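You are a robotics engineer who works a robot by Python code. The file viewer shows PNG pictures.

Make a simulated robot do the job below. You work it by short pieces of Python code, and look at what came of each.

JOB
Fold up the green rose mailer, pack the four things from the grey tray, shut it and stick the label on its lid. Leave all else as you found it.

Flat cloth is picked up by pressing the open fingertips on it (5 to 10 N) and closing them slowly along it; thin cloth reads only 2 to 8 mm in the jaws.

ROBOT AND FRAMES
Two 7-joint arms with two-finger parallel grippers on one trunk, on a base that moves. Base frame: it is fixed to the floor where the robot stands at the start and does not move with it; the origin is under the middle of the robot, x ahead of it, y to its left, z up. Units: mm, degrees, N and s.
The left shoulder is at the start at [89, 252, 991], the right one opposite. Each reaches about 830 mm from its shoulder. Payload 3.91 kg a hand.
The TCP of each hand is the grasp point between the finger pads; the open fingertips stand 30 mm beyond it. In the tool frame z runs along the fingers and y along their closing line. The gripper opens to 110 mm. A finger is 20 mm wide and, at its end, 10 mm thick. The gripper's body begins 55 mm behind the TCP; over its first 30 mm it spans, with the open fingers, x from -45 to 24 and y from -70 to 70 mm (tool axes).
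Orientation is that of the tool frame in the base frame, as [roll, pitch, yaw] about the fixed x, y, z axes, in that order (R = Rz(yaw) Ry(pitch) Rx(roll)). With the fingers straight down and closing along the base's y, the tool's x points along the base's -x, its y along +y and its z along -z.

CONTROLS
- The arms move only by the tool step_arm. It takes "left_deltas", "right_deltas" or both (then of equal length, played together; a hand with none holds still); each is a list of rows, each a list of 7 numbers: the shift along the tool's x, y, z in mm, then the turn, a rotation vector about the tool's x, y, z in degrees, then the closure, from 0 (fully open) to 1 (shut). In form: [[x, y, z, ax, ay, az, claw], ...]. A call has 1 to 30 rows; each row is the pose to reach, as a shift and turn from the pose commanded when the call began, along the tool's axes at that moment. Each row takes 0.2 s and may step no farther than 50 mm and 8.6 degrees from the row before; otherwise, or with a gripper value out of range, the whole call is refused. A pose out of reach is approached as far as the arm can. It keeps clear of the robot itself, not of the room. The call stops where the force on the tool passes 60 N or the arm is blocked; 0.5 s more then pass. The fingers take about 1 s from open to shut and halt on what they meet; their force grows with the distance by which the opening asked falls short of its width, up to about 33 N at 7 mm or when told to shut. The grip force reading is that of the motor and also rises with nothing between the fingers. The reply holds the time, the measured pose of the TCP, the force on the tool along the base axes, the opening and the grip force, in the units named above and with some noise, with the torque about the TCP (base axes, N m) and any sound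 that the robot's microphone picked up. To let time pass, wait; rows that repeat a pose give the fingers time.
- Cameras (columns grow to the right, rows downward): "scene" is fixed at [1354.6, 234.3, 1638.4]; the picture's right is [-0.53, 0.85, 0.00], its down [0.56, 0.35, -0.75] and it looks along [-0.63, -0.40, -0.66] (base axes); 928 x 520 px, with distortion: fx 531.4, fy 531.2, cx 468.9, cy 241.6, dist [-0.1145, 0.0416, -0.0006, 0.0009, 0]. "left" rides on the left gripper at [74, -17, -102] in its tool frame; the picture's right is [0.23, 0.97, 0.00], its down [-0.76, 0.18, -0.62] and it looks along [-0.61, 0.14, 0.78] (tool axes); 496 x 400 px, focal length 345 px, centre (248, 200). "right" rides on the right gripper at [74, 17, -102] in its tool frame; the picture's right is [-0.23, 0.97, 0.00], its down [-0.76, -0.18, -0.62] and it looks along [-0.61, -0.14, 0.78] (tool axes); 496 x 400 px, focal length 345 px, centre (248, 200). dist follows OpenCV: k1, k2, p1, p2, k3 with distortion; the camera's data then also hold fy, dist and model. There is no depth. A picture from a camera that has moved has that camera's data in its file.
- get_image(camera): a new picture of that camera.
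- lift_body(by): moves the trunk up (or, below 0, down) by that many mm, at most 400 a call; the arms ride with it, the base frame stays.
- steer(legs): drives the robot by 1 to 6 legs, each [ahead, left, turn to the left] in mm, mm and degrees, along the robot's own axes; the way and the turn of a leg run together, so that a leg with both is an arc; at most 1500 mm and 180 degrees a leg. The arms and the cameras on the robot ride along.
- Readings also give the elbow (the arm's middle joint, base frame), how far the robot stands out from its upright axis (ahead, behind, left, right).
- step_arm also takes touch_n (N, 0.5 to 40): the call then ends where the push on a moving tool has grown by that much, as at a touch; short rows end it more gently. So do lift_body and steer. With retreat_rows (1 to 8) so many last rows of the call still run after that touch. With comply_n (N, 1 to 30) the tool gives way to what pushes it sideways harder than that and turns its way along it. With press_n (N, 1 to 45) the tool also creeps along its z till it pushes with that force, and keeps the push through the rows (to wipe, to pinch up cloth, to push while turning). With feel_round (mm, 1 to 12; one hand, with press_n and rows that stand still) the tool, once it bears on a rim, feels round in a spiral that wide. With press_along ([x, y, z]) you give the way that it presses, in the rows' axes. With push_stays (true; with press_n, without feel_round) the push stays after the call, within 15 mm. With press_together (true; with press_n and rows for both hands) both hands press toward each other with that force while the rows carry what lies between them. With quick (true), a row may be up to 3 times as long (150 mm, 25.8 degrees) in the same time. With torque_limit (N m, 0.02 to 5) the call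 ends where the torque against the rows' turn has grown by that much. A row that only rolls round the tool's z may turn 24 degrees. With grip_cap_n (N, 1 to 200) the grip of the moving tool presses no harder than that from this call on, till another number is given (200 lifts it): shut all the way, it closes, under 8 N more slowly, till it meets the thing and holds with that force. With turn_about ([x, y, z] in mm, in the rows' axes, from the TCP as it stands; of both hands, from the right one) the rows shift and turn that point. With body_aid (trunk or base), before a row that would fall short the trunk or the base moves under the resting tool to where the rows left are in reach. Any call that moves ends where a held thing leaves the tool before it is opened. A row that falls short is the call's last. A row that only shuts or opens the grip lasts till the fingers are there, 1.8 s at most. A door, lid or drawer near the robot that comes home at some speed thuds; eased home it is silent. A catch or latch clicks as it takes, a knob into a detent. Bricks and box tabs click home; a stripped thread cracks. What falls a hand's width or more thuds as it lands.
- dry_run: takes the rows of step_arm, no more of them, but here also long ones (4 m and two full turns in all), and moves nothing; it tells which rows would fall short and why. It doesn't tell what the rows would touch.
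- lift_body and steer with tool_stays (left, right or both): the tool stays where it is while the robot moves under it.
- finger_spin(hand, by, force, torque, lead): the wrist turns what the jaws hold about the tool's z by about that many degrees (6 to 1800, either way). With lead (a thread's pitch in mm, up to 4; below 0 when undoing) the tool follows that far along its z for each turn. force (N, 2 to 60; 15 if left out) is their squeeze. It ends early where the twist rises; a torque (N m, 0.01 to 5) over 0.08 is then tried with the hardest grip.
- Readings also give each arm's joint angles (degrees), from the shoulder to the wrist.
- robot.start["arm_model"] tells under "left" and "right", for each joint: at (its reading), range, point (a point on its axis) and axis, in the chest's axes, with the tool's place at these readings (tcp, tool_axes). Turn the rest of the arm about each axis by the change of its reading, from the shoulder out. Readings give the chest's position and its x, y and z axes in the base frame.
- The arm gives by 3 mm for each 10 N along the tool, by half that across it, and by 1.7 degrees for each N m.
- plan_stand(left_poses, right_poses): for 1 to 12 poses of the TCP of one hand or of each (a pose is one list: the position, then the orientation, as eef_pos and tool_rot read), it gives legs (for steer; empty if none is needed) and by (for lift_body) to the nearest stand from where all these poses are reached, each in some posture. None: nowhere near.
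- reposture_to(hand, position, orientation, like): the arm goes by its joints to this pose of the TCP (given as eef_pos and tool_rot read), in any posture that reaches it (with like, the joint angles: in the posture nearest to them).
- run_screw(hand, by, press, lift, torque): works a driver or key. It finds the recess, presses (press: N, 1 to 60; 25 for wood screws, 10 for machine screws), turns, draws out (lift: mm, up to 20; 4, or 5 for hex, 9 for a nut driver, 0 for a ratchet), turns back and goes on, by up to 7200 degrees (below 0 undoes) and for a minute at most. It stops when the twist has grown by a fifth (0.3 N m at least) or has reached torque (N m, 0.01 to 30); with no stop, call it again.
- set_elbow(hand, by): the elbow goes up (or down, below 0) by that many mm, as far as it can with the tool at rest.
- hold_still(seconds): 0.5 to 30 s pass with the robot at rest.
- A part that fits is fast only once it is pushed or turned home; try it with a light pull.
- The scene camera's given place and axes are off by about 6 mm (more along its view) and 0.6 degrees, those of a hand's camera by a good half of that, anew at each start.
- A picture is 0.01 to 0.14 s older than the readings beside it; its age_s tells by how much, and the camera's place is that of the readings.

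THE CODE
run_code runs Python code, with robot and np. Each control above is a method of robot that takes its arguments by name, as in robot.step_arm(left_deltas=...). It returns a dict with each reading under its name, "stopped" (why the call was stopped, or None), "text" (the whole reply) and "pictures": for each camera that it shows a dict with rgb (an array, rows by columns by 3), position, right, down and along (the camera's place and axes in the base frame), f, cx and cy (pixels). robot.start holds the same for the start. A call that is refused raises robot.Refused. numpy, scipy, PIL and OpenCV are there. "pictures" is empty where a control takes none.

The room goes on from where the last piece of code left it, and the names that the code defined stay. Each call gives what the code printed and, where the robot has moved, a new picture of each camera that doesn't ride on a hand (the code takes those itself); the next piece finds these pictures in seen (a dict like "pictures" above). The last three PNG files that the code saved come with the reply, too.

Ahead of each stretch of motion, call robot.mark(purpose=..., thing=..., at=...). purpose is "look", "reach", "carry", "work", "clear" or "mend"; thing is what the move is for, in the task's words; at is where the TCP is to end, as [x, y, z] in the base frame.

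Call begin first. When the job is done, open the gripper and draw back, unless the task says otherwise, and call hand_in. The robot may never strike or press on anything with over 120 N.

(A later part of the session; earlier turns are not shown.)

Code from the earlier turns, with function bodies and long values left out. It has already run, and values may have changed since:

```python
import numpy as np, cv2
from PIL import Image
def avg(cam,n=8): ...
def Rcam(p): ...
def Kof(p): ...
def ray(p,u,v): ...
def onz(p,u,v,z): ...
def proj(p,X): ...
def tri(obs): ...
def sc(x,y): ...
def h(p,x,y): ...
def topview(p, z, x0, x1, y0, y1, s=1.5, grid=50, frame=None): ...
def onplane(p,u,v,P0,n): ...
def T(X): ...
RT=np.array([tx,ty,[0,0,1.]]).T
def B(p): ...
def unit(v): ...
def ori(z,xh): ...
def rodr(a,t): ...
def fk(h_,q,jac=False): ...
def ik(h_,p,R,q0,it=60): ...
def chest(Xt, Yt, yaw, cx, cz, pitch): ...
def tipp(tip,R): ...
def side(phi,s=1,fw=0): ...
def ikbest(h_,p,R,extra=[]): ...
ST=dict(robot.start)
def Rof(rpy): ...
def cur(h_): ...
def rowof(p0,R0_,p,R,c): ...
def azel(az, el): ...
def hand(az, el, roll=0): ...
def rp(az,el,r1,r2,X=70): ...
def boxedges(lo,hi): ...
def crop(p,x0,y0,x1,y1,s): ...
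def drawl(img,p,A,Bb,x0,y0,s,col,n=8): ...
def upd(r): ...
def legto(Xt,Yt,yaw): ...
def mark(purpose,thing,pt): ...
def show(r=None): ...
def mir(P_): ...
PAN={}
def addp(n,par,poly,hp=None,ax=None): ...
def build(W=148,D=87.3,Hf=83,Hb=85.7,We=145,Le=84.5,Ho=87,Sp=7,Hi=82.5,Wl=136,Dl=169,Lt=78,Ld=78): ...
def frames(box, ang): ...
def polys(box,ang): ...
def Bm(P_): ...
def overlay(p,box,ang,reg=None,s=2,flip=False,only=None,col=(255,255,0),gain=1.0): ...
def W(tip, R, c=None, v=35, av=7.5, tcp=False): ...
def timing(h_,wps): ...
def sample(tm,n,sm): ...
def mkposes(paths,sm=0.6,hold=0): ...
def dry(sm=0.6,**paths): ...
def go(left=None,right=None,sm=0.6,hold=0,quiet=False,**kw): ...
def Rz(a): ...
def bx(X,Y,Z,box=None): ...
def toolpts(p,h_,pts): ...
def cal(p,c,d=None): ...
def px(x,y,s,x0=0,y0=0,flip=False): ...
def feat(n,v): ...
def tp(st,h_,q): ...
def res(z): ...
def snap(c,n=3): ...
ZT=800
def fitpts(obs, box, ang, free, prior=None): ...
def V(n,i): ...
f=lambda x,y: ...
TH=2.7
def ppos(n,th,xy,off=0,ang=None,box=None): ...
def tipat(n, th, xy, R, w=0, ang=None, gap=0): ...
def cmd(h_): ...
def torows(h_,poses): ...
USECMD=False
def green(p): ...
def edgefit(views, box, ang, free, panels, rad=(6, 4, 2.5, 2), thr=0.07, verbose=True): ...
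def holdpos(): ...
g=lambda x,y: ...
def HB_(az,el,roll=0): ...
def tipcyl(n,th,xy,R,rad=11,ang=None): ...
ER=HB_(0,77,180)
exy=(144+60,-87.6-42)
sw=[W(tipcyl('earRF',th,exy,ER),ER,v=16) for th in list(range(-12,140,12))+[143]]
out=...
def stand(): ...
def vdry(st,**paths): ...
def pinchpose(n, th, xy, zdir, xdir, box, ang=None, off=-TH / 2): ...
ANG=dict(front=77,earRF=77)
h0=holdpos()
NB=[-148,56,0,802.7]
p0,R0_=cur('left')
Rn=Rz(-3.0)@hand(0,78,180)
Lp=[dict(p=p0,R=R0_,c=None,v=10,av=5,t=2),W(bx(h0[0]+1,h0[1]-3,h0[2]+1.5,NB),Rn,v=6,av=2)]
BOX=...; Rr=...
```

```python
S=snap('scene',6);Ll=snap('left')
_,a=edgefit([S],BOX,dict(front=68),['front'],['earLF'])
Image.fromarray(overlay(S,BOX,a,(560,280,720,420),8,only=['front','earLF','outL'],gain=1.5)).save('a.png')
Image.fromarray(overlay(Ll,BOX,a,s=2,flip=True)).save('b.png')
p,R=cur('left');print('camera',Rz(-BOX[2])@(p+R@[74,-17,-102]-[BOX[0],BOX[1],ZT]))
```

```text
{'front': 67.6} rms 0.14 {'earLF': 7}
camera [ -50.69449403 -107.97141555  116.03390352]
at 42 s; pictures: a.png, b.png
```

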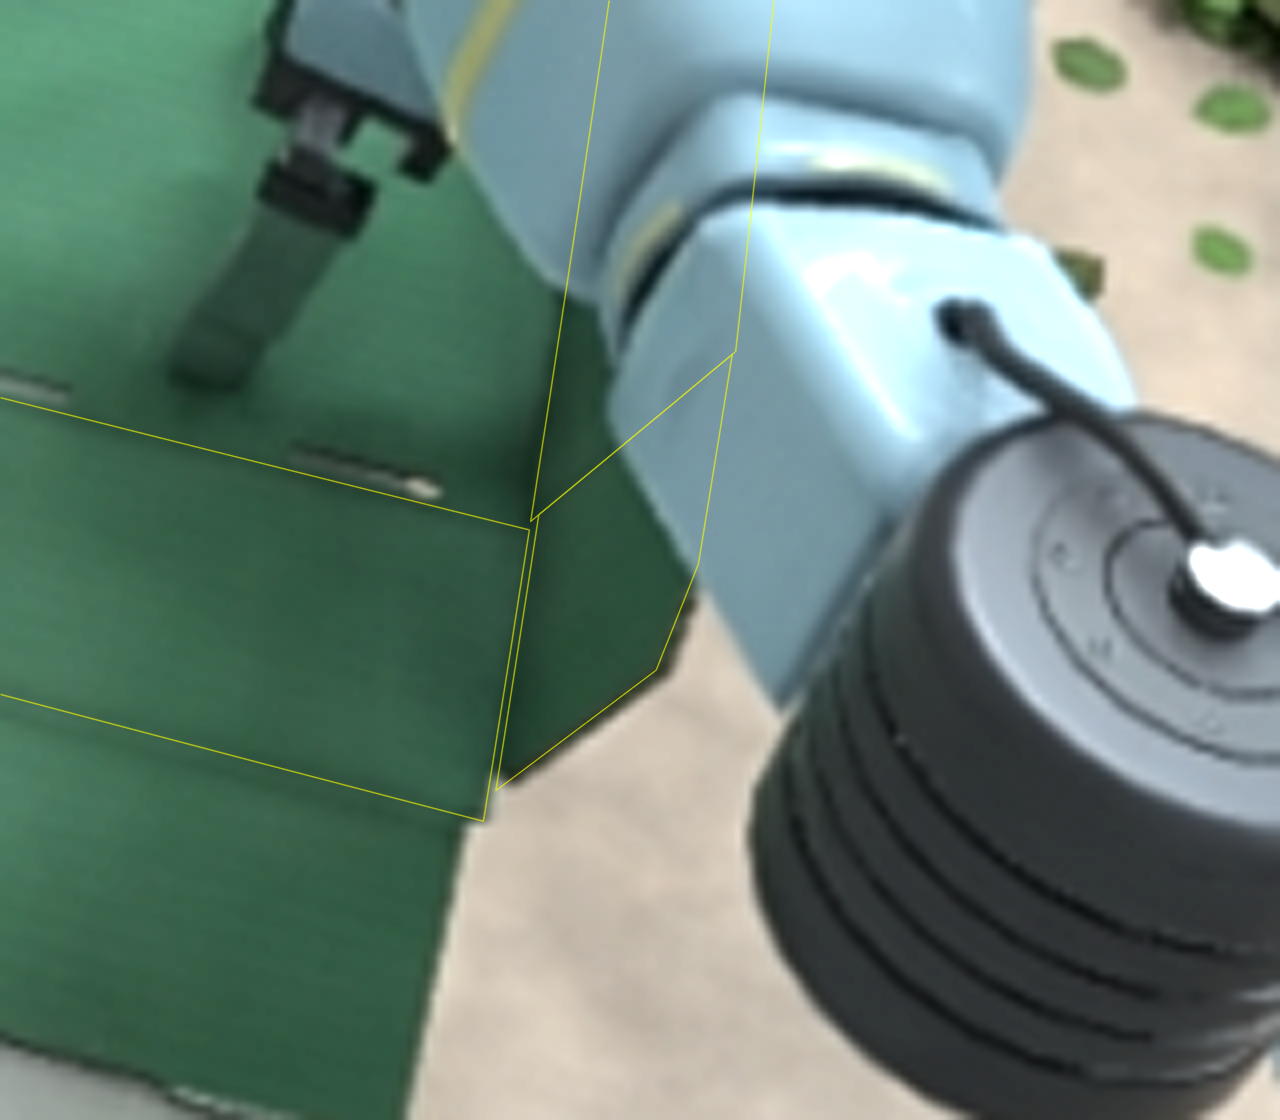

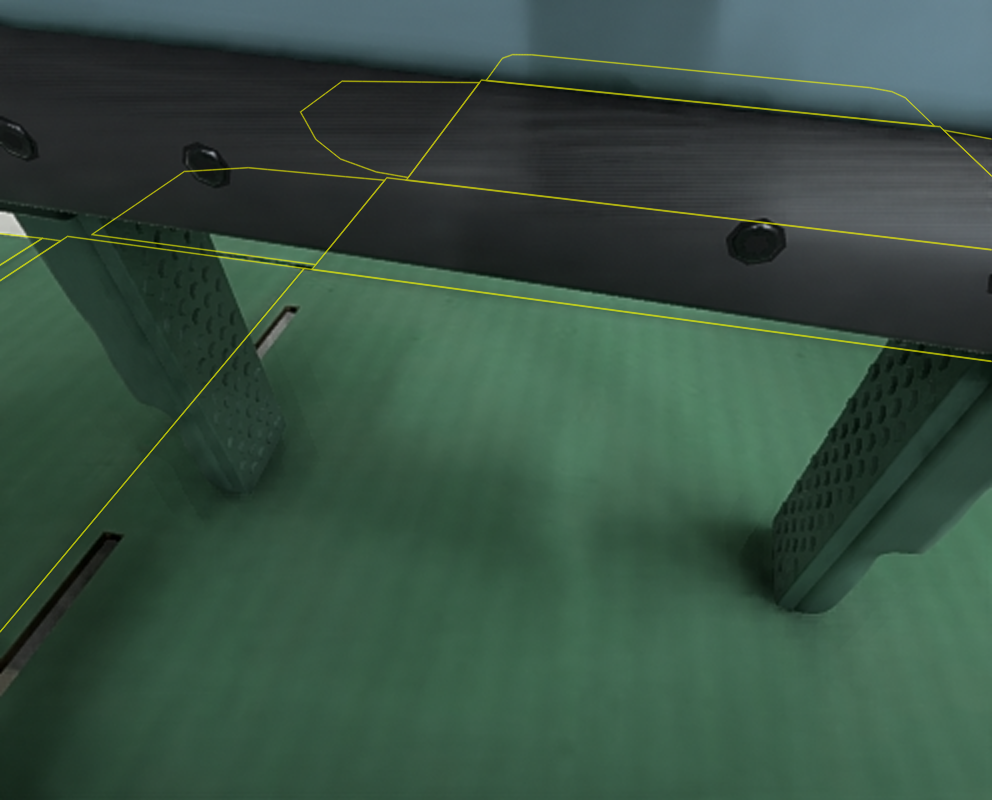

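```python
ANG=dict(front=67,earRF=72)
def chestnow():
    return T(ST['chest position']),RT.T@np.array(ST['chest axes']).T
def myik(h_,wps,st=None,q=None,every=3):
    cp,cR=chestnow()
    if st is not None:
        s0=stand();Rd=Rz(st[2]-s0[2]);cp=Rd@(cp-[s0[0],s0[1],0])+[st[0],st[1],0];cR=Rd@cR
    q=np.array(ST[h_+'_joint angles']) if q is None else q
    po=mkposes({h_:wps})[h_]
    for i,(p,R,c) in enumerate(po):
        q,e,mg,P_=ik(h_,cR.T@(p-cp),cR.T@R,q,12)
        if i%every==0 or i==len(po)-1: print(i,(p+30*R[:,2]-[0,0,ZT]).round(),q.round().astype(int),round(e),'elbow',(cp+cR@P_[3]).round())
def backpath(tilt,box,first=True):
    zd=[-np.cos(np.radians(tilt)),-np.sin(np.radians(tilt)),0]
    return [W(bx(265,150,60,box),hand(90,45,10),0.7),W(*pinchpose('back',0,(245,135+79*np.tan(np.radians(tilt))),zd,[0,1,0],box))]+[W(*pinchpose('back',th,(166,135),zd,[0,1,0],box)) for th in (0,30,60,90,115,135,80)]
myik('right',backpath(12,BOX),(-135,-395,2.4))
for st in [(-135,-395,2.4),(-135,-410,2.4),(-110,-400,5)]:
    for tilt in (5,12,18):
        print(st,tilt,end=' ');vdry(st,right=backpath(tilt,BOX))
```

```text
0 [ 41. 134. 106.] [ 146   44  -90  106  -78   94 -113] 0 elbow [ 313.  -44. 1069.]
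3 [ 58. 146.  95.] [ 136   46  -81   98  -75   97 -102] 0 elbow [ 322.  -42. 1030.]
6 [ 73. 159.  85.] [130  48 -77  91 -71  96 -90] 0 elbow [ 332.  -47. 1007.]
9 [ 89. 175.  75.] [125  51 -73  85 -66  93 -78] 0 elbow [343. -56. 987.]
12 [104. 192.  67.] [120  54 -70  81 -61  88 -66] 0 elbow [355. -69. 969.]
15 [117. 206.  57.] [115  55 -67  77 -56  85 -53] 0 elbow [361. -77. 952.]
18 [111. 204.  40.] [111  50 -67  66 -47  91 -44] 0 elbow [341. -60. 935.]
21 [106. 204.  25.] [108  46 -67  55 -37  96 -33] 0 elbow [322. -48. 914.]
24 [101. 206.  11.] [102  42 -66  47 -27  99 -21] 0 elbow [306. -44. 888.]
27 [ 66. 202.   1.] [ 96  42 -64  53 -21  92 -10] 0 elbow [305. -54. 862.]
30 [ 19. 190.  11.] [ 94  43 -61  66 -25  82 -16] 0 elbow [312. -63. 856.]
33 [ 19. 184.  27.] [ 93  46 -56  73 -31  77 -31] 0 elbow [326. -73. 861.]
36 [ 19. 172.  41.] [ 90  50 -52  83 -35  72 -47] 0 elbow [345. -91. 863.]
39 [ 19. 155.  47.] [ 85  54 -47  93 -39  65 -64] 0 elbow [ 363. -115.  861.]
42 [ 19. 138.  48.] [ 78  58 -41 101 -43  58 -82] 0 elbow [ 377. -142.  855.]
45 [ 19. 121.  42.] [  67   59  -32  108  -46   52 -102] 0 elbow [ 384. -171.  839.]
48 [ 19. 121.  39.] [  65   57  -29  108  -48   53 -102] 0 elbow [ 379. -174.  828.]
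51 [ 19. 138.  44.] [ 74  56 -36 101 -46  60 -81] 0 elbow [ 371. -145.  839.]
54 [ 19. 155.  49.] [ 83  53 -43  93 -42  66 -63] 0 elbow [ 359. -117.  851.]
(-135, -395, 2.4) 5 dry 55 right hand would fall short: row 15, 16, 17 (row 15: joint 5, 7 at its end (1 is at the shoulder); short by 3.0 mm and 58.0 degrees; another posture of the arm reaches the last pose; with body_aid the robot looks for a place from which the rows are in reach)
(-135, -395, 2.4) 12 dry 55 right hand would fall short: row 15, 16, 17 (row 15: joint 6 at its end (1 is at the shoulder); short by 13.0 mm and 324.0 degrees; another posture of the arm reaches the last pose; with body_aid the robot looks for a place from which the rows are in reach)
(-135, -395, 2.4) 18 dry 55 every row is in reach
(-135, -410, 2.4) 5 dry 55 right hand would fall short: row 15, 16, 17 (row 15: joint 6 at its end (1 is at the shoulder); short by 12.0 mm and 309.0 degrees; another posture of the arm reaches the last pose; with body_aid the robot looks for a place from which the rows are in reach)
(-135, -410, 2.4) 12 dry 55 right hand would fall short: row 15, 16, 17 (row 15: joint 6 at its end (1 is at the shoulder); short by 14.0 mm and 335.0 degrees; another posture of the arm reaches the last pose; with body_aid the robot looks for a place from which the rows are in reach)
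(-135, -410, 2.4) 18 dry 55 right hand would fall short: row 14, 15 (row 14: joint 6 at its end (1 is at the shoulder); short by 5.0 mm and 5.0 degrees; another posture of the arm reaches the last pose; with body_aid the robot looks for a place from which the rows are in reach)
(-110, -400, 5) 5 dry 55 right hand would fall short: row 15, 16, 17, 18 (row 15: joint 5, 7 at its end (1 is at the shoulder); short by 3.0 mm and 59.0 degrees; another posture of the arm reaches the last pose; with body_aid the robot looks for a place from which the rows are in reach)
(-110, -400, 5) 12 dry 55 right hand would fall short: row 15, 16, 17 (row 15: joint 6 at its end (1 is at the shoulder); short by 14.0 mm and 304.0 degrees; another posture of the arm reaches the last pose; with body_aid the robot looks for a place from which the rows are in reach)
(-110, -400, 5) 18 dry 55 every row is in reach
at 42 s; pictures: scene
```

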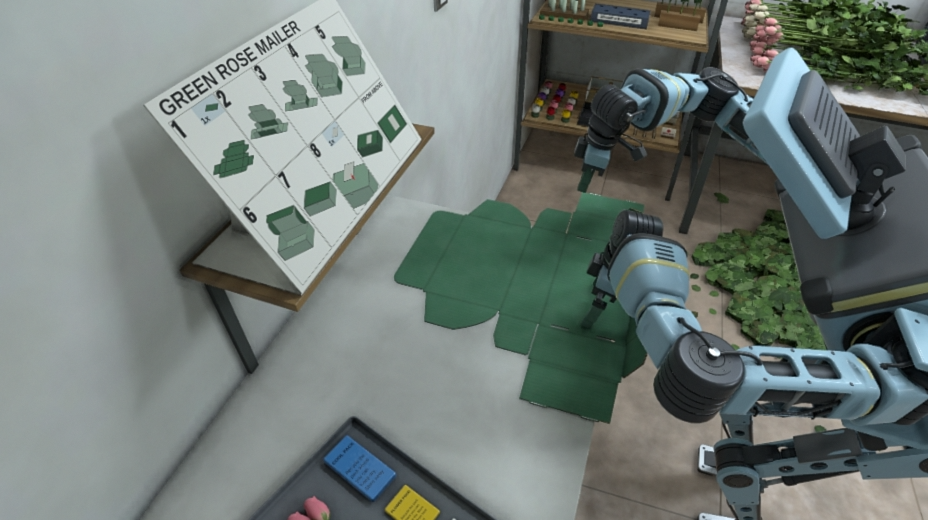

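```python
def torows(h_,poses):
    p0,R0_=cmd(h_) if USECMD else cur(h_);rows=[];last=np.zeros(3)
    for p,R,c in poses:
        r=rowof(p0,R0_,p,R,c);v=np.array(r[3:6]);n=np.linalg.norm(v)
        if n>90:
            v2=v*(n-360)/n
            if np.linalg.norm(v2-last)<np.linalg.norm(v-last): v=v2
        last=v;rows.append([float(x) for x in r[:3]+list(v)+r[6:]])
    return rows
ok=vdry((-135,-395,2.4),right=backpath(12,BOX))
if ok:
    leg=legto(-135,-393,2.4);print(leg)
    mark('reach','back wall of the mailer',cur('right')[0]+[0,100,0])
    r=upd(robot.steer(legs=[leg],tool_stays='left'));show(r);print(stand())
    S=snap('scene');Rr=snap('right')
    BOX,a=edgefit([S],BOX,ANG,['x','y','yaw','front'],['inL','outL','earLB','dustL','tuck','dustR','earRB','inR','earLF'],rad=(6,4,2.5,2))
    print(holdpos())
    Image.fromarray(overlay(S,BOX,a,(380,160,720,440),3.5)).save('a.png')
```

```text
dry 55 every row is in reach
[100.14988780889401, -1.0317580432628215, 0.0]
left tcp [-209.9   45.2  833.4] tip [-209.5   51.7    4.1] z [ 0.01  0.22 -0.98] F [-1.2  7.7 24.8] w 109.8 g 0.1 q [135  26 -93 121 -95  87 -90]
right tcp [ 32.6 224.5 939.5] tip [ 32.3 229.6 109.9] z [-0.01  0.17 -0.99] F [0.1 0.8 0.8] w 0.1 g 23.6 q [ 147   34  -97   84  -81   90 -132]
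t 45.2 ['left_still pressing with: 23']
[-135.77268907 -396.9370566     2.        ]
{'x': -147.6, 'y': 55.9, 'yaw': -0.4, 'front': 67.0} rms 0.25 {'inL': 17, 'earLB': 12, 'dustL': 19, 'tuck': 29, 'dustR': 19, 'earRB': 12, 'inR': 20}
[-61.91503263  -4.57777037   4.12249714]
at 45 s; pictures: scene, a.png
```

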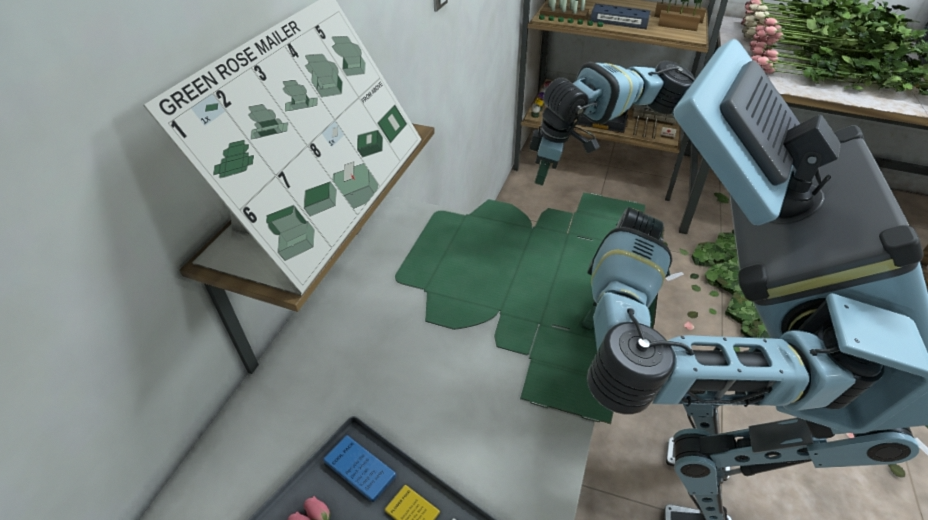

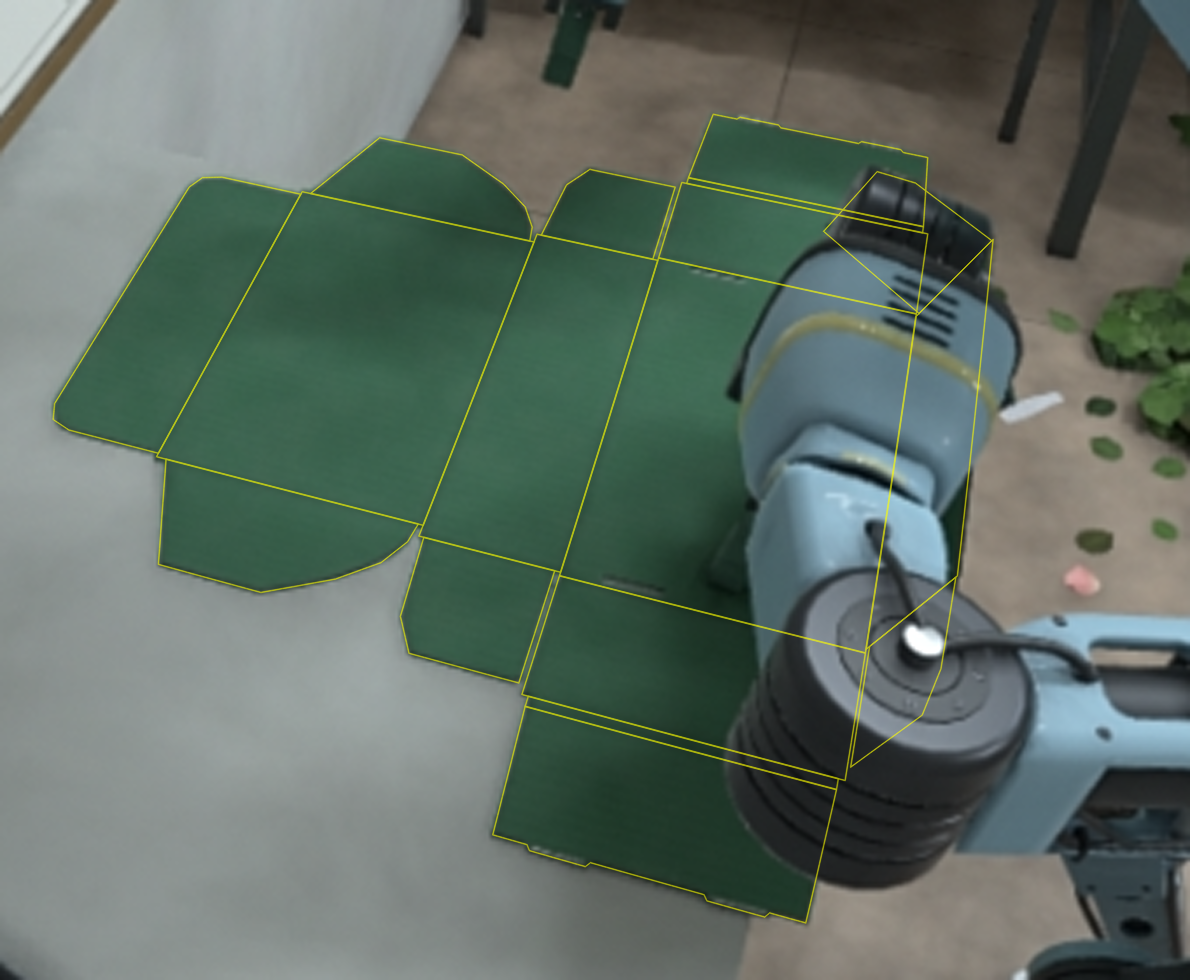

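```python
def parts(h_,w):
    cy=-17 if h_=='left' else 17;a=w/2
    return {'fing':[((-10,a,8),(10,a+10,30)),((-10,-a-10,8),(10,-a,30)),((-11,a,-55),(11,a+16,8)),((-11,-a-16,-55),(11,-a,8))],
     'body':[((-24,-58,-118),(24,58,-58)),((-14,-a-17,-72),(14,a+17,-55)),((-45,-18,-105),(-24,18,-55))],
     'wrist':[((-40,-40,-150),(40,40,-118)),((-52,-52,-240),(52,52,-150))],
     'cam':[((62,cy-17,-130),(98,cy+17,-94)),((24,cy-8,-145),(70,cy+8,-115))]}
from matplotlib.path import Path as MPath
```

```text
Traceback (most recent call last):
  File "code36", line 8, in <module>
    from matplotlib.path import Path as MPath
ModuleNotFoundError: No module named 'matplotlib'
at 45 s; pictures: none, as the robot has not moved
```

```python
def mksamples():
    global SMP;SMP={}
    for n,p in PAN.items():
        Pp=p['poly'][:,:2];lo,hi=Pp.min(0),Pp.max(0);c=Pp.astype(np.float32).reshape(-1,1,2)
        G=[(x,y,-TH/2) for x in np.arange(lo[0]+3,hi[0],9) for y in np.arange(lo[1]+3,hi[1],9) if cv2.pointPolygonTest(c,(float(x),float(y)),False)>0]
        for i in range(len(Pp)):
            A_,B_=Pp[i],Pp[(i+1)%len(Pp)]
            G+=[(*q,-TH/2) for q in np.linspace(A_,B_,max(2,int(np.linalg.norm(B_-A_)/5)))]
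        SMP[n]=np.array(G)
mksamples()
def sdbox(Pt,lo,hi):
    lo,hi=np.array(lo),np.array(hi);d=np.abs(Pt-(lo+hi)/2)-(hi-lo)/2
    return np.linalg.norm(np.maximum(d,0),axis=1)+np.minimum(d.max(1),0)
gx,gy=np.meshgrid(np.arange(-1100,1,10.),np.arange(0,635,10.));TAB=np.stack([gx.ravel(),gy.ravel(),0*gx.ravel()+800],1)
gx,gy=np.meshgrid(np.arange(-620,-80,10.),np.arange(425,635,10.));SHELF=np.vstack([np.stack([gx.ravel(),gy.ravel(),0*gx.ravel()+z_],1) for z_ in(1070,1100)])
def handpts(h_,p,R,w):
    out=[]
    for bs in parts(h_,w).values():
        for lo,hi in bs:
            g=np.stack(np.meshgrid(*[np.linspace(l,h2,max(2,int((h2-l)/12))) for l,h2 in zip(lo,hi)]),-1).reshape(-1,3);out.append(g)
    return np.vstack(out)@R.T+p
def clear(h_,p,R,c,box,ang,lim=10,other=None):
    F=frames(box,ang);obj={n:SMP[n]@F[n][0].T+F[n][1] for n in PAN};obj['table']=TAB;obj['shelf']=SHELF
    o='left' if h_=='right' else 'right'
    obj['other']=handpts(o,*(other if other else (*cur(o),ST[o+'_width'])))
    out={}
    for n,Pt in obj.items():
        Pl=(Pt-p)@R;Pl=Pl[np.abs(Pl+[0,0,100]).max(1)<170]
        if len(Pl)==0: continue
        for k,bs in parts(h_,110*(1-c)).items():
            d=min(sdbox(Pl,*b).min() for b in bs)
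            if d<lim: out[k+':'+n]=round(d)
    return out
def chk(h_,wps,ang=None,box=None,sm=0.6,lim=8):
    for i,(p,R,c) in enumerate(mkposes({h_:wps},sm)[h_]):
        o=clear(h_,p,R,c,box or BOX,ANG if ang is None else ang,lim)
        if o: print(i,(Rz(-(box or BOX)[2])@(p+30*R[:,2]-[(box or BOX)[0],(box or BOX)[1],ZT])).round(),o)
tilt=12;zd=[-np.cos(np.radians(tilt)),-np.sin(np.radians(tilt)),0]
BM=BOX[:3]+[801.5]
def bp(th,xy=(167,135)): return pinchpose('back',th,xy,zd,[0,1,0],BM,off=0)
app=[W(bx(262,160,62),hand(92,45,0),0.8),W(*bp(0,(256,135+89*np.tan(np.radians(tilt)))),0.72)]
ins=[W(*bp(0),0.72,v=20)]
chk('right',app+ins)
for th in (0,30,60,90,110,120,133):
    w=W(*bp(th));print(th,clear('right',w['p'],w['R'],.97,BOX,dict(ANG,back=th,lid=min(0,102-th))))
dry(right=app+ins)
```

```text
0 {'fing:earRB': 2}
30 {'fing:earRB': 1}
60 {'fing:earRB': 1}
90 {'fing:earRB': 0}
110 {'fing:earRB': 0}
120 {'fing:earRB': 0, 'body:inR': 9}
133 {'fing:earRB': -1, 'body:inR': -4, 'wrist:inR': 2}
dry 32 every row is in reach
at 45 s; pictures: scene
```

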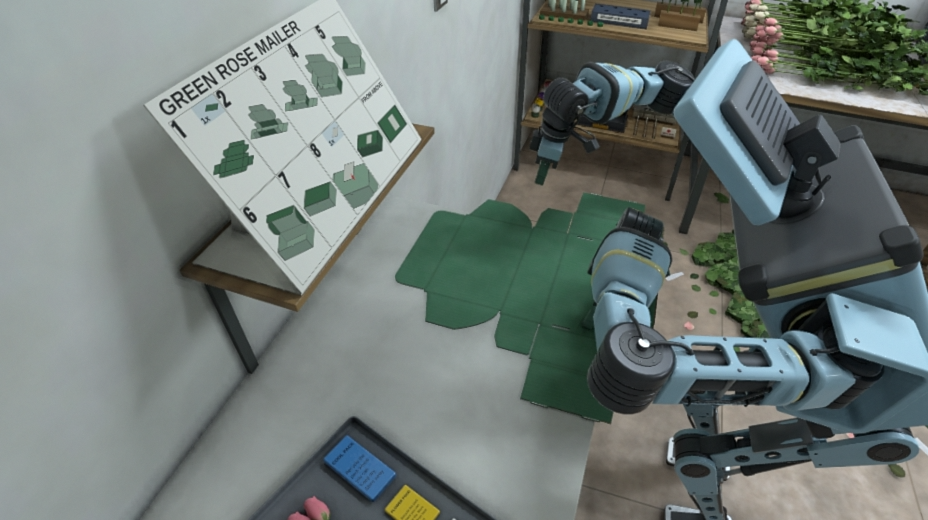

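```python
mark('reach','back right ear of the mailer',ins[-1]['p'])
r=go(right=[dict(w,av=8.2) for w in app])
Rr=snap('right')
Image.fromarray(overlay(Rr,BOX,ANG,s=2,flip=False)).save('b.png')
```

```text
left tcp [-209.8   45.1  833.4] tip [-209.4   51.6    4.1] z [ 0.01  0.22 -0.98] F [-2.1  6.  25.3] w 109.8 g 0.1 q [135  26 -93 121 -95  87 -90]
right tcp [141.  214.7 800.5] tip [111.6 208.6   0.3] z [-0.98 -0.2  -0.01] F [-0.7  0.3  0.2] w 30.8 g 0.1 q [109  43 -95  42   0  99 -21]
t 50.8 ['left_still pressing with: 23', "right joints allow a turn about the tool's z of: [200.0, -160.0]"]
at 51 s; pictures: scene, b.png
```

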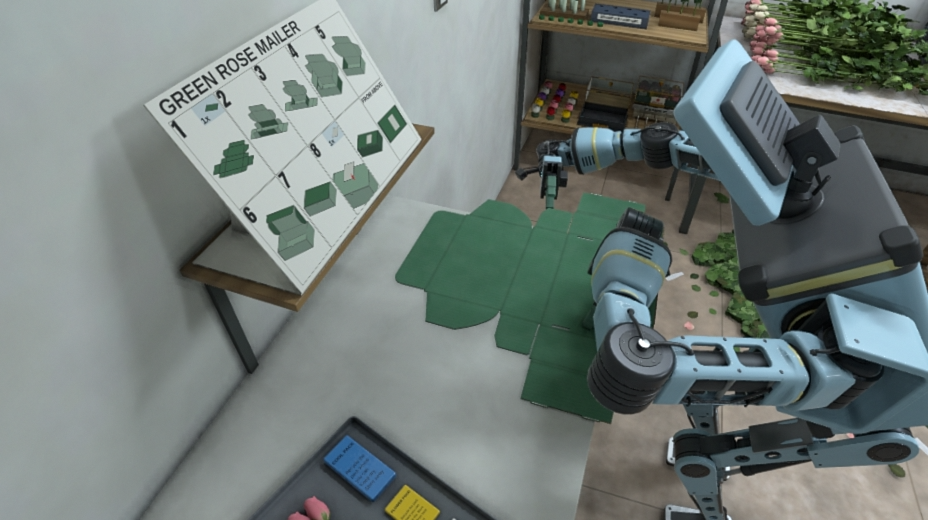

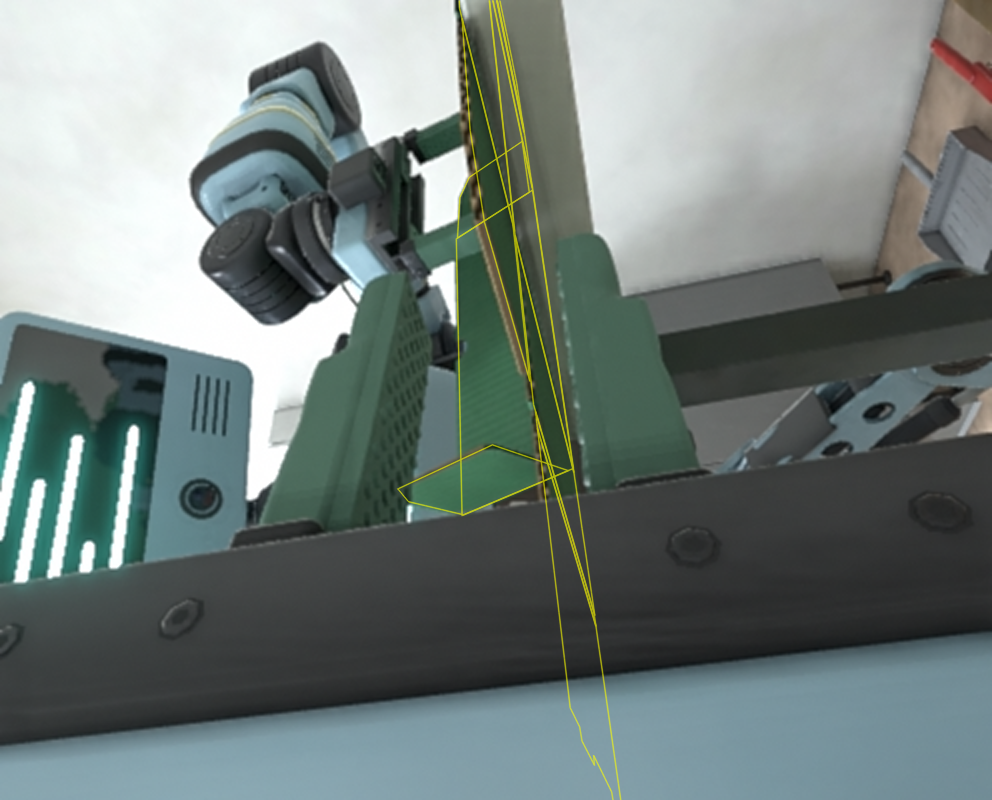

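```python
mark('reach','back right ear of the mailer',ins[-1]['p'])
r=go(right=[W(*bp(0),0.76,v=22),W(*bp(0),1.0)],sm=0.3,hold=2)
print(RT.T@np.array(ST['right_mean force']))
if ST['right_width']<5 and not r['stopped']:
    roll=[W(*bp(th),av=6) for th in range(6,91,6)]
    mark('work','back wall of the mailer',roll[-1]['p'])
    r=go(right=roll,sm=0.3,hold=2)
    print(RT.T@np.array(ST['right_mean force']),RT.T@np.array(ST['right_ft_torque']))
    S=snap('scene');Rr=snap('right')
    a=dict(ANG,back=88)
    Image.fromarray(overlay(S,BOX,a,(440,120,720,440),3.5)).save('a.png')
    Image.fromarray(overlay(Rr,BOX,a,s=2,flip=False)).save('b.png')
```

```text
left tcp [-209.7   44.9  833.4] tip [-209.4   51.3    4.1] z [ 0.01  0.21 -0.98] F [-2.6  4.1 25.5] w 109.8 g 0.0 q [135  26 -93 121 -95  87 -90]
right tcp [ 48.7 195.3 801.5] tip [ 19.4 189.3   1.4] z [-0.98 -0.2  -0.  ] F [ 2.5  1.5 -0.3] w 2.4 g 33.3 q [110  45 -96  64   0  80 -21]
t 53.6 ['left_mean force: [2.77, -4.46, 25.52]', 'left_still pressing with: 23', 'right_mean force: [0.27, -1.06, 0.26]', "right joints allow a turn about the tool's z of: [210.0, -170.0]"]
[-0.01126983  1.09378837  0.26      ]
left tcp [-208.5   44.   833.8] tip [-208.1   50.5    4.5] z [ 0.01  0.22 -0.98] F [-2.8  6.8 25.3] w 109.8 g 0.1 q [135  26 -93 121 -95  87 -90]
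right tcp [ 48.7 142.5 854.2] tip [ 19.4 142.5  47.9] z [-0.98  0.   -0.21] F [-1.3 -1.9 -5.2] w 2.3 g 33.0 q [107  64 -80  98 -20  53 -88]
t 57.2 ['left_mean force: [2.74, -5.23, 25.61]', 'left_still pressing with: 23', 'right_mean force: [0.89, 1.92, -4.53]', "right joints allow a turn about the tool's z of: [290.0, -110.0]"]
[-1.31940796 -1.65458836 -4.53      ] [-0.36203225 -0.30287398  0.09      ]
at 57 s; pictures: scene, a.png, b.png
```

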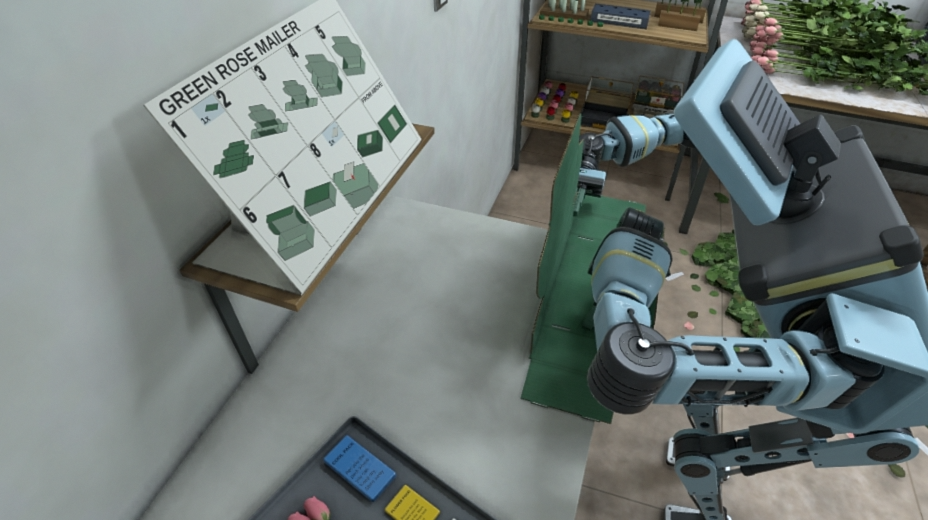

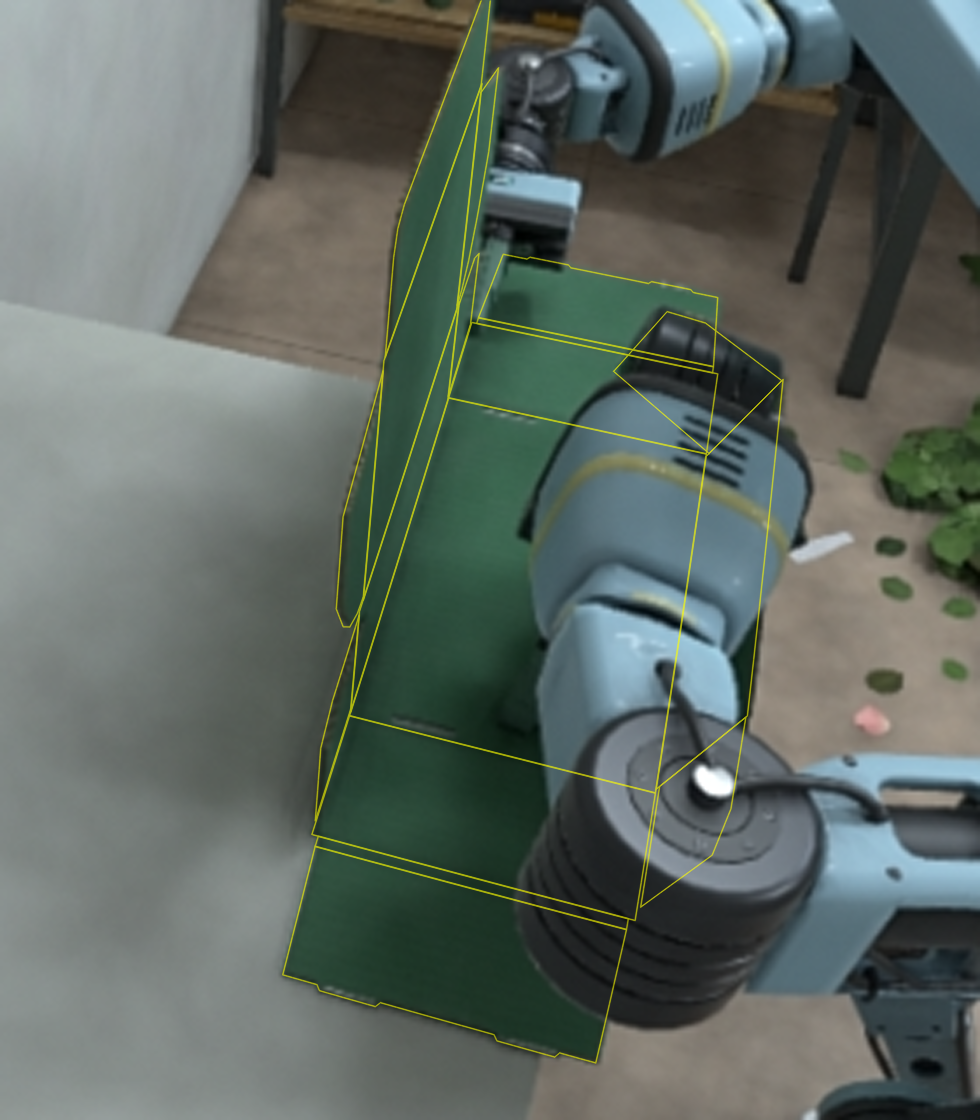

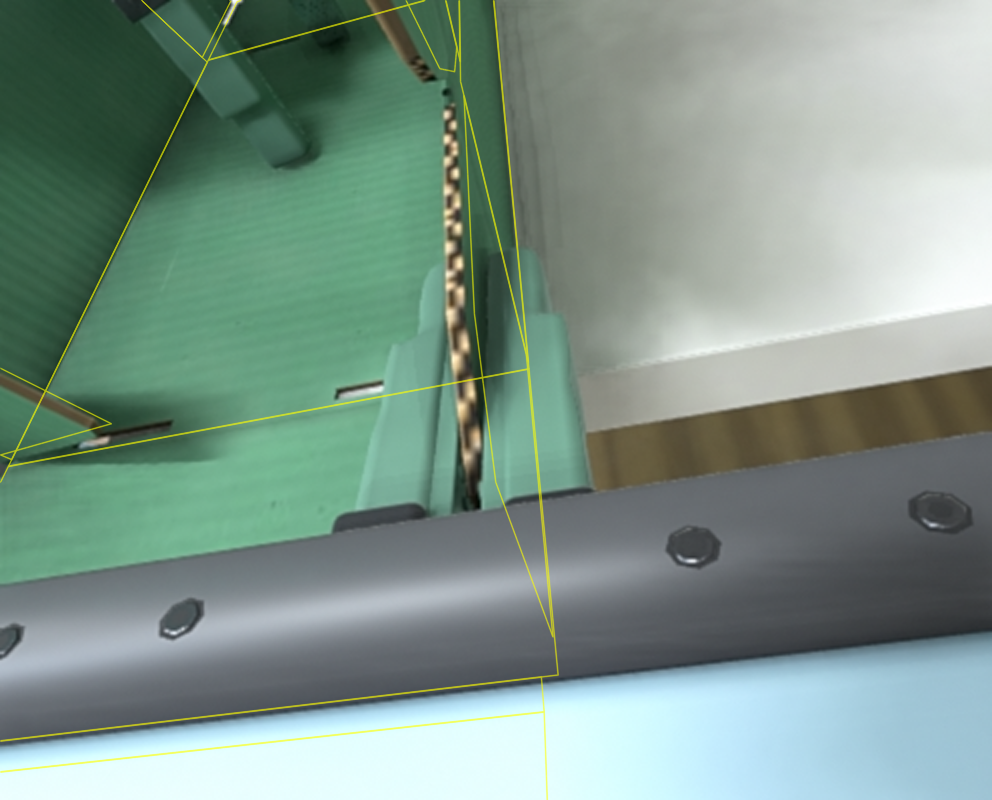

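```python
BM=BOX[:3]+[800.8]
roll=[W(*bp(th),av=5.5) for th in list(range(96,133,6))+[135]]
mark('work','back wall of the mailer',roll[-1]['p'])
r=go(right=roll,sm=0.3,hold=4)
def crease_moment():
    p,R=cur('right');F=RT.T@np.array(ST['right_mean force']);M=RT.T@np.array(ST['right_ft_torque'])
    return F.round(1),(M+np.cross((p-bx(0,87.6,801))/1000,F))[0].round(2)
print(crease_moment())
S=snap('scene');Rr=snap('right')
a=dict(ANG,back=132,lid=-30)
Image.fromarray(overlay(S,BOX,a,(440,120,720,440),3.5)).save('a.png')
Image.fromarray(overlay(Rr,BOX,a,s=2,flip=False)).save('b.png')
```

```text
left tcp [-208.1   43.4  833.8] tip [-207.7   49.8    4.5] z [ 0.01  0.21 -0.98] F [ 1.8  5.1 24.3] w 109.8 g 0.2 q [135  26 -93 121 -96  87 -90]
right tcp [ 48.6 103.6 843.3] tip [ 19.4 108.8  39.1] z [-0.98  0.17 -0.14] F [-3.3  1.9  1.6] w 4.8 g 33.3 q [  90   72  -68  112  -18   38 -137]
t 59.9 ['left_mean force: [0.96, -5.9, 25.01]', 'left_still pressing with: 23', 'right_mean force: [4.32, -1.24, 1.95]', "right joints allow a turn about the tool's z of: [350.0, -70.0]"]
(array([-3.9,  2.2,  2. ]), np.float64(-0.85))
at 60 s; pictures: scene, a.png, b.png
```

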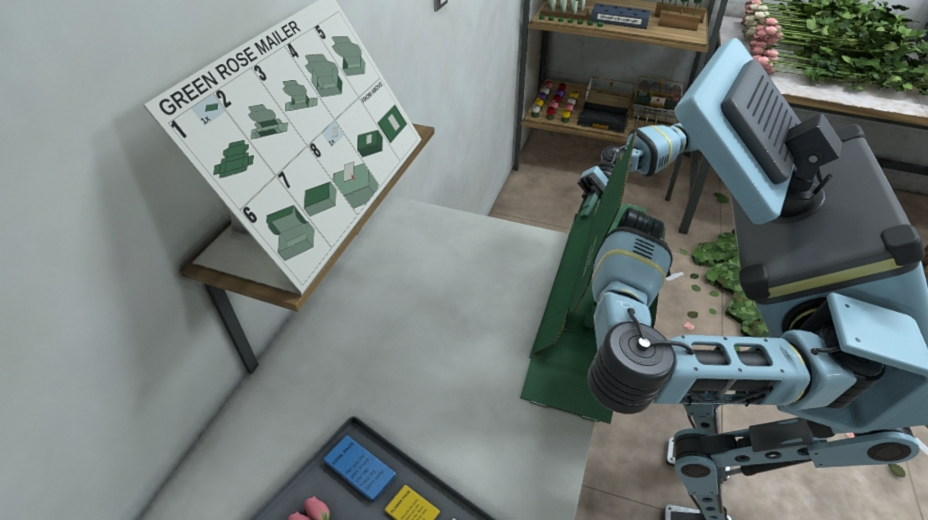

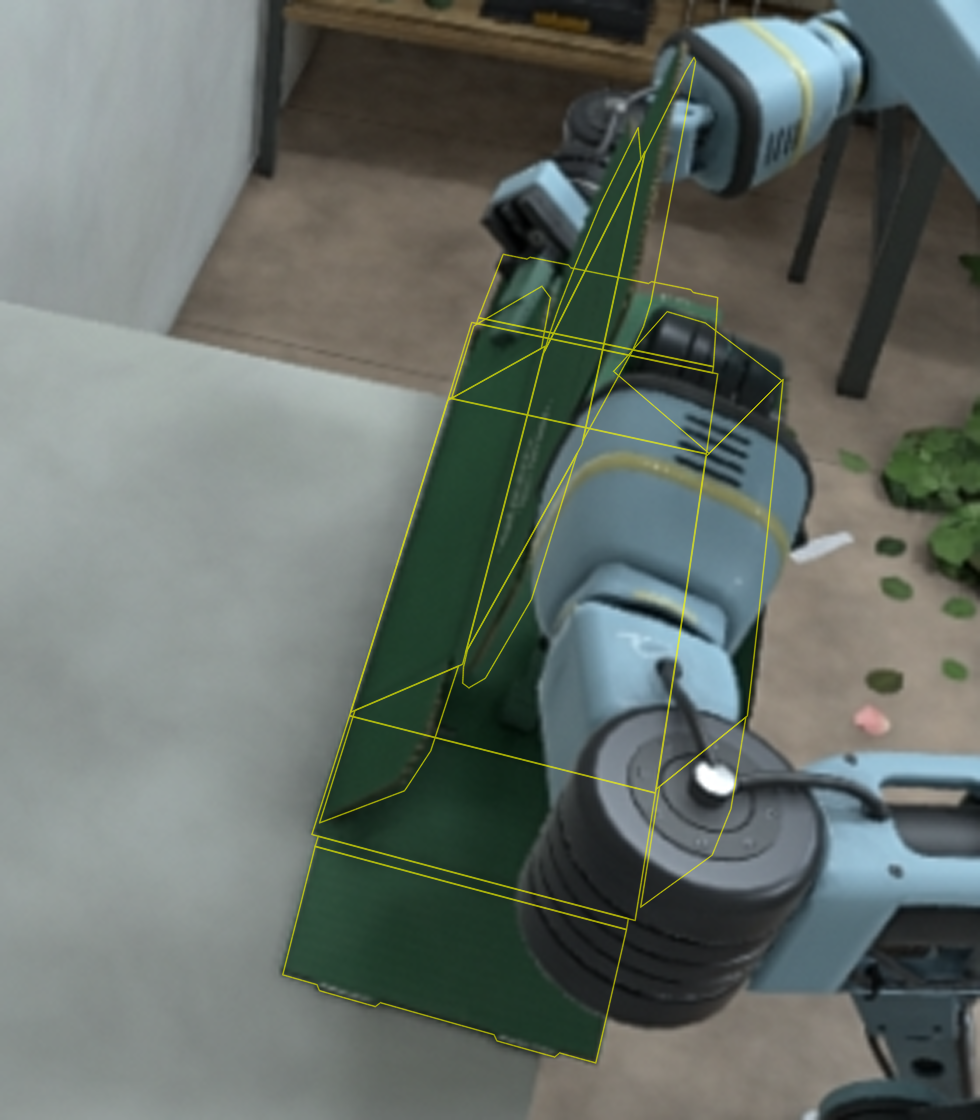

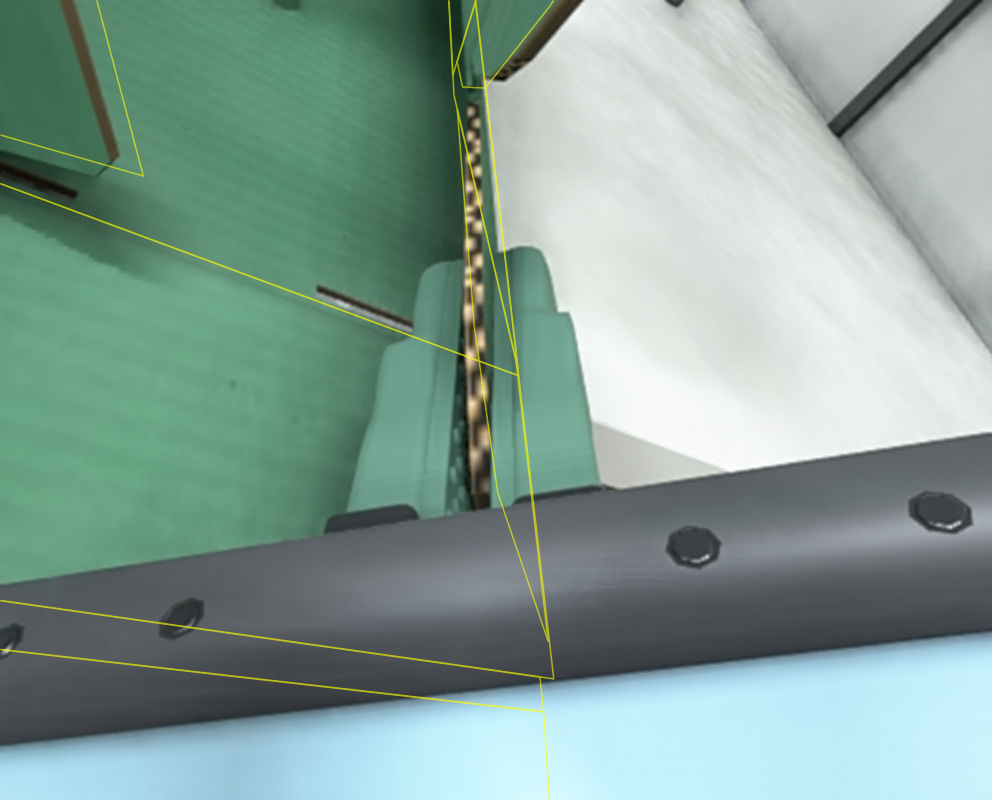

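```python
mark('work','back wall of the mailer',W(*bp(72))['p'])
r=go(right=[W(*pinchpose('back',141,(167,135),zd,[0,1,0],BM,off=1.5),av=3)],sm=0,hold=6,quiet=True);print(crease_moment(),ST['right_width'])
S1=snap('scene')
r=go(right=[W(*bp(th),av=7) for th in list(range(132,73,-6))+[74]],sm=0.3,hold=3)
print(crease_moment())
S=snap('scene');Rr=snap('right')
Image.fromarray(np.hstack([overlay(S1,BOX,dict(ANG,back=134,lid=-32),(440,120,720,440),3),overlay(S,BOX,dict(ANG,back=74,lid=-3),(440,120,720,440),3)])).save('a.png')
```

```text
(array([-5.4, -2.7, 12.3]), np.float64(-1.1)) 4.0
left tcp [-209.7   42.6  835.5] tip [-209.3   49.2    6.2] z [ 0.01  0.22 -0.98] F [ 1.1  5.  23.4] w 109.9 g 0.0 q [135  26 -93 121 -96  87 -90]
right tcp [ 49.3 155.7 854.4] tip [ 19.8 153.8  48.9] z [-0.98 -0.06 -0.18] F [ 0.6 -3.1  8.7] w 2.4 g 33.1 q [108  60 -81  91 -18  60 -76]
t 64.5 ['left_mean force: [-0.3, -5.49, 24.36]', 'left_still pressing with: 23', 'right_mean force: [-2.22, 2.55, 9.18]', "right joints allow a turn about the tool's z of: [280.0, -120.0]"]
(array([ 1.6, -3. ,  9.2]), np.float64(-0.07))
at 65 s; pictures: scene, a.png
```

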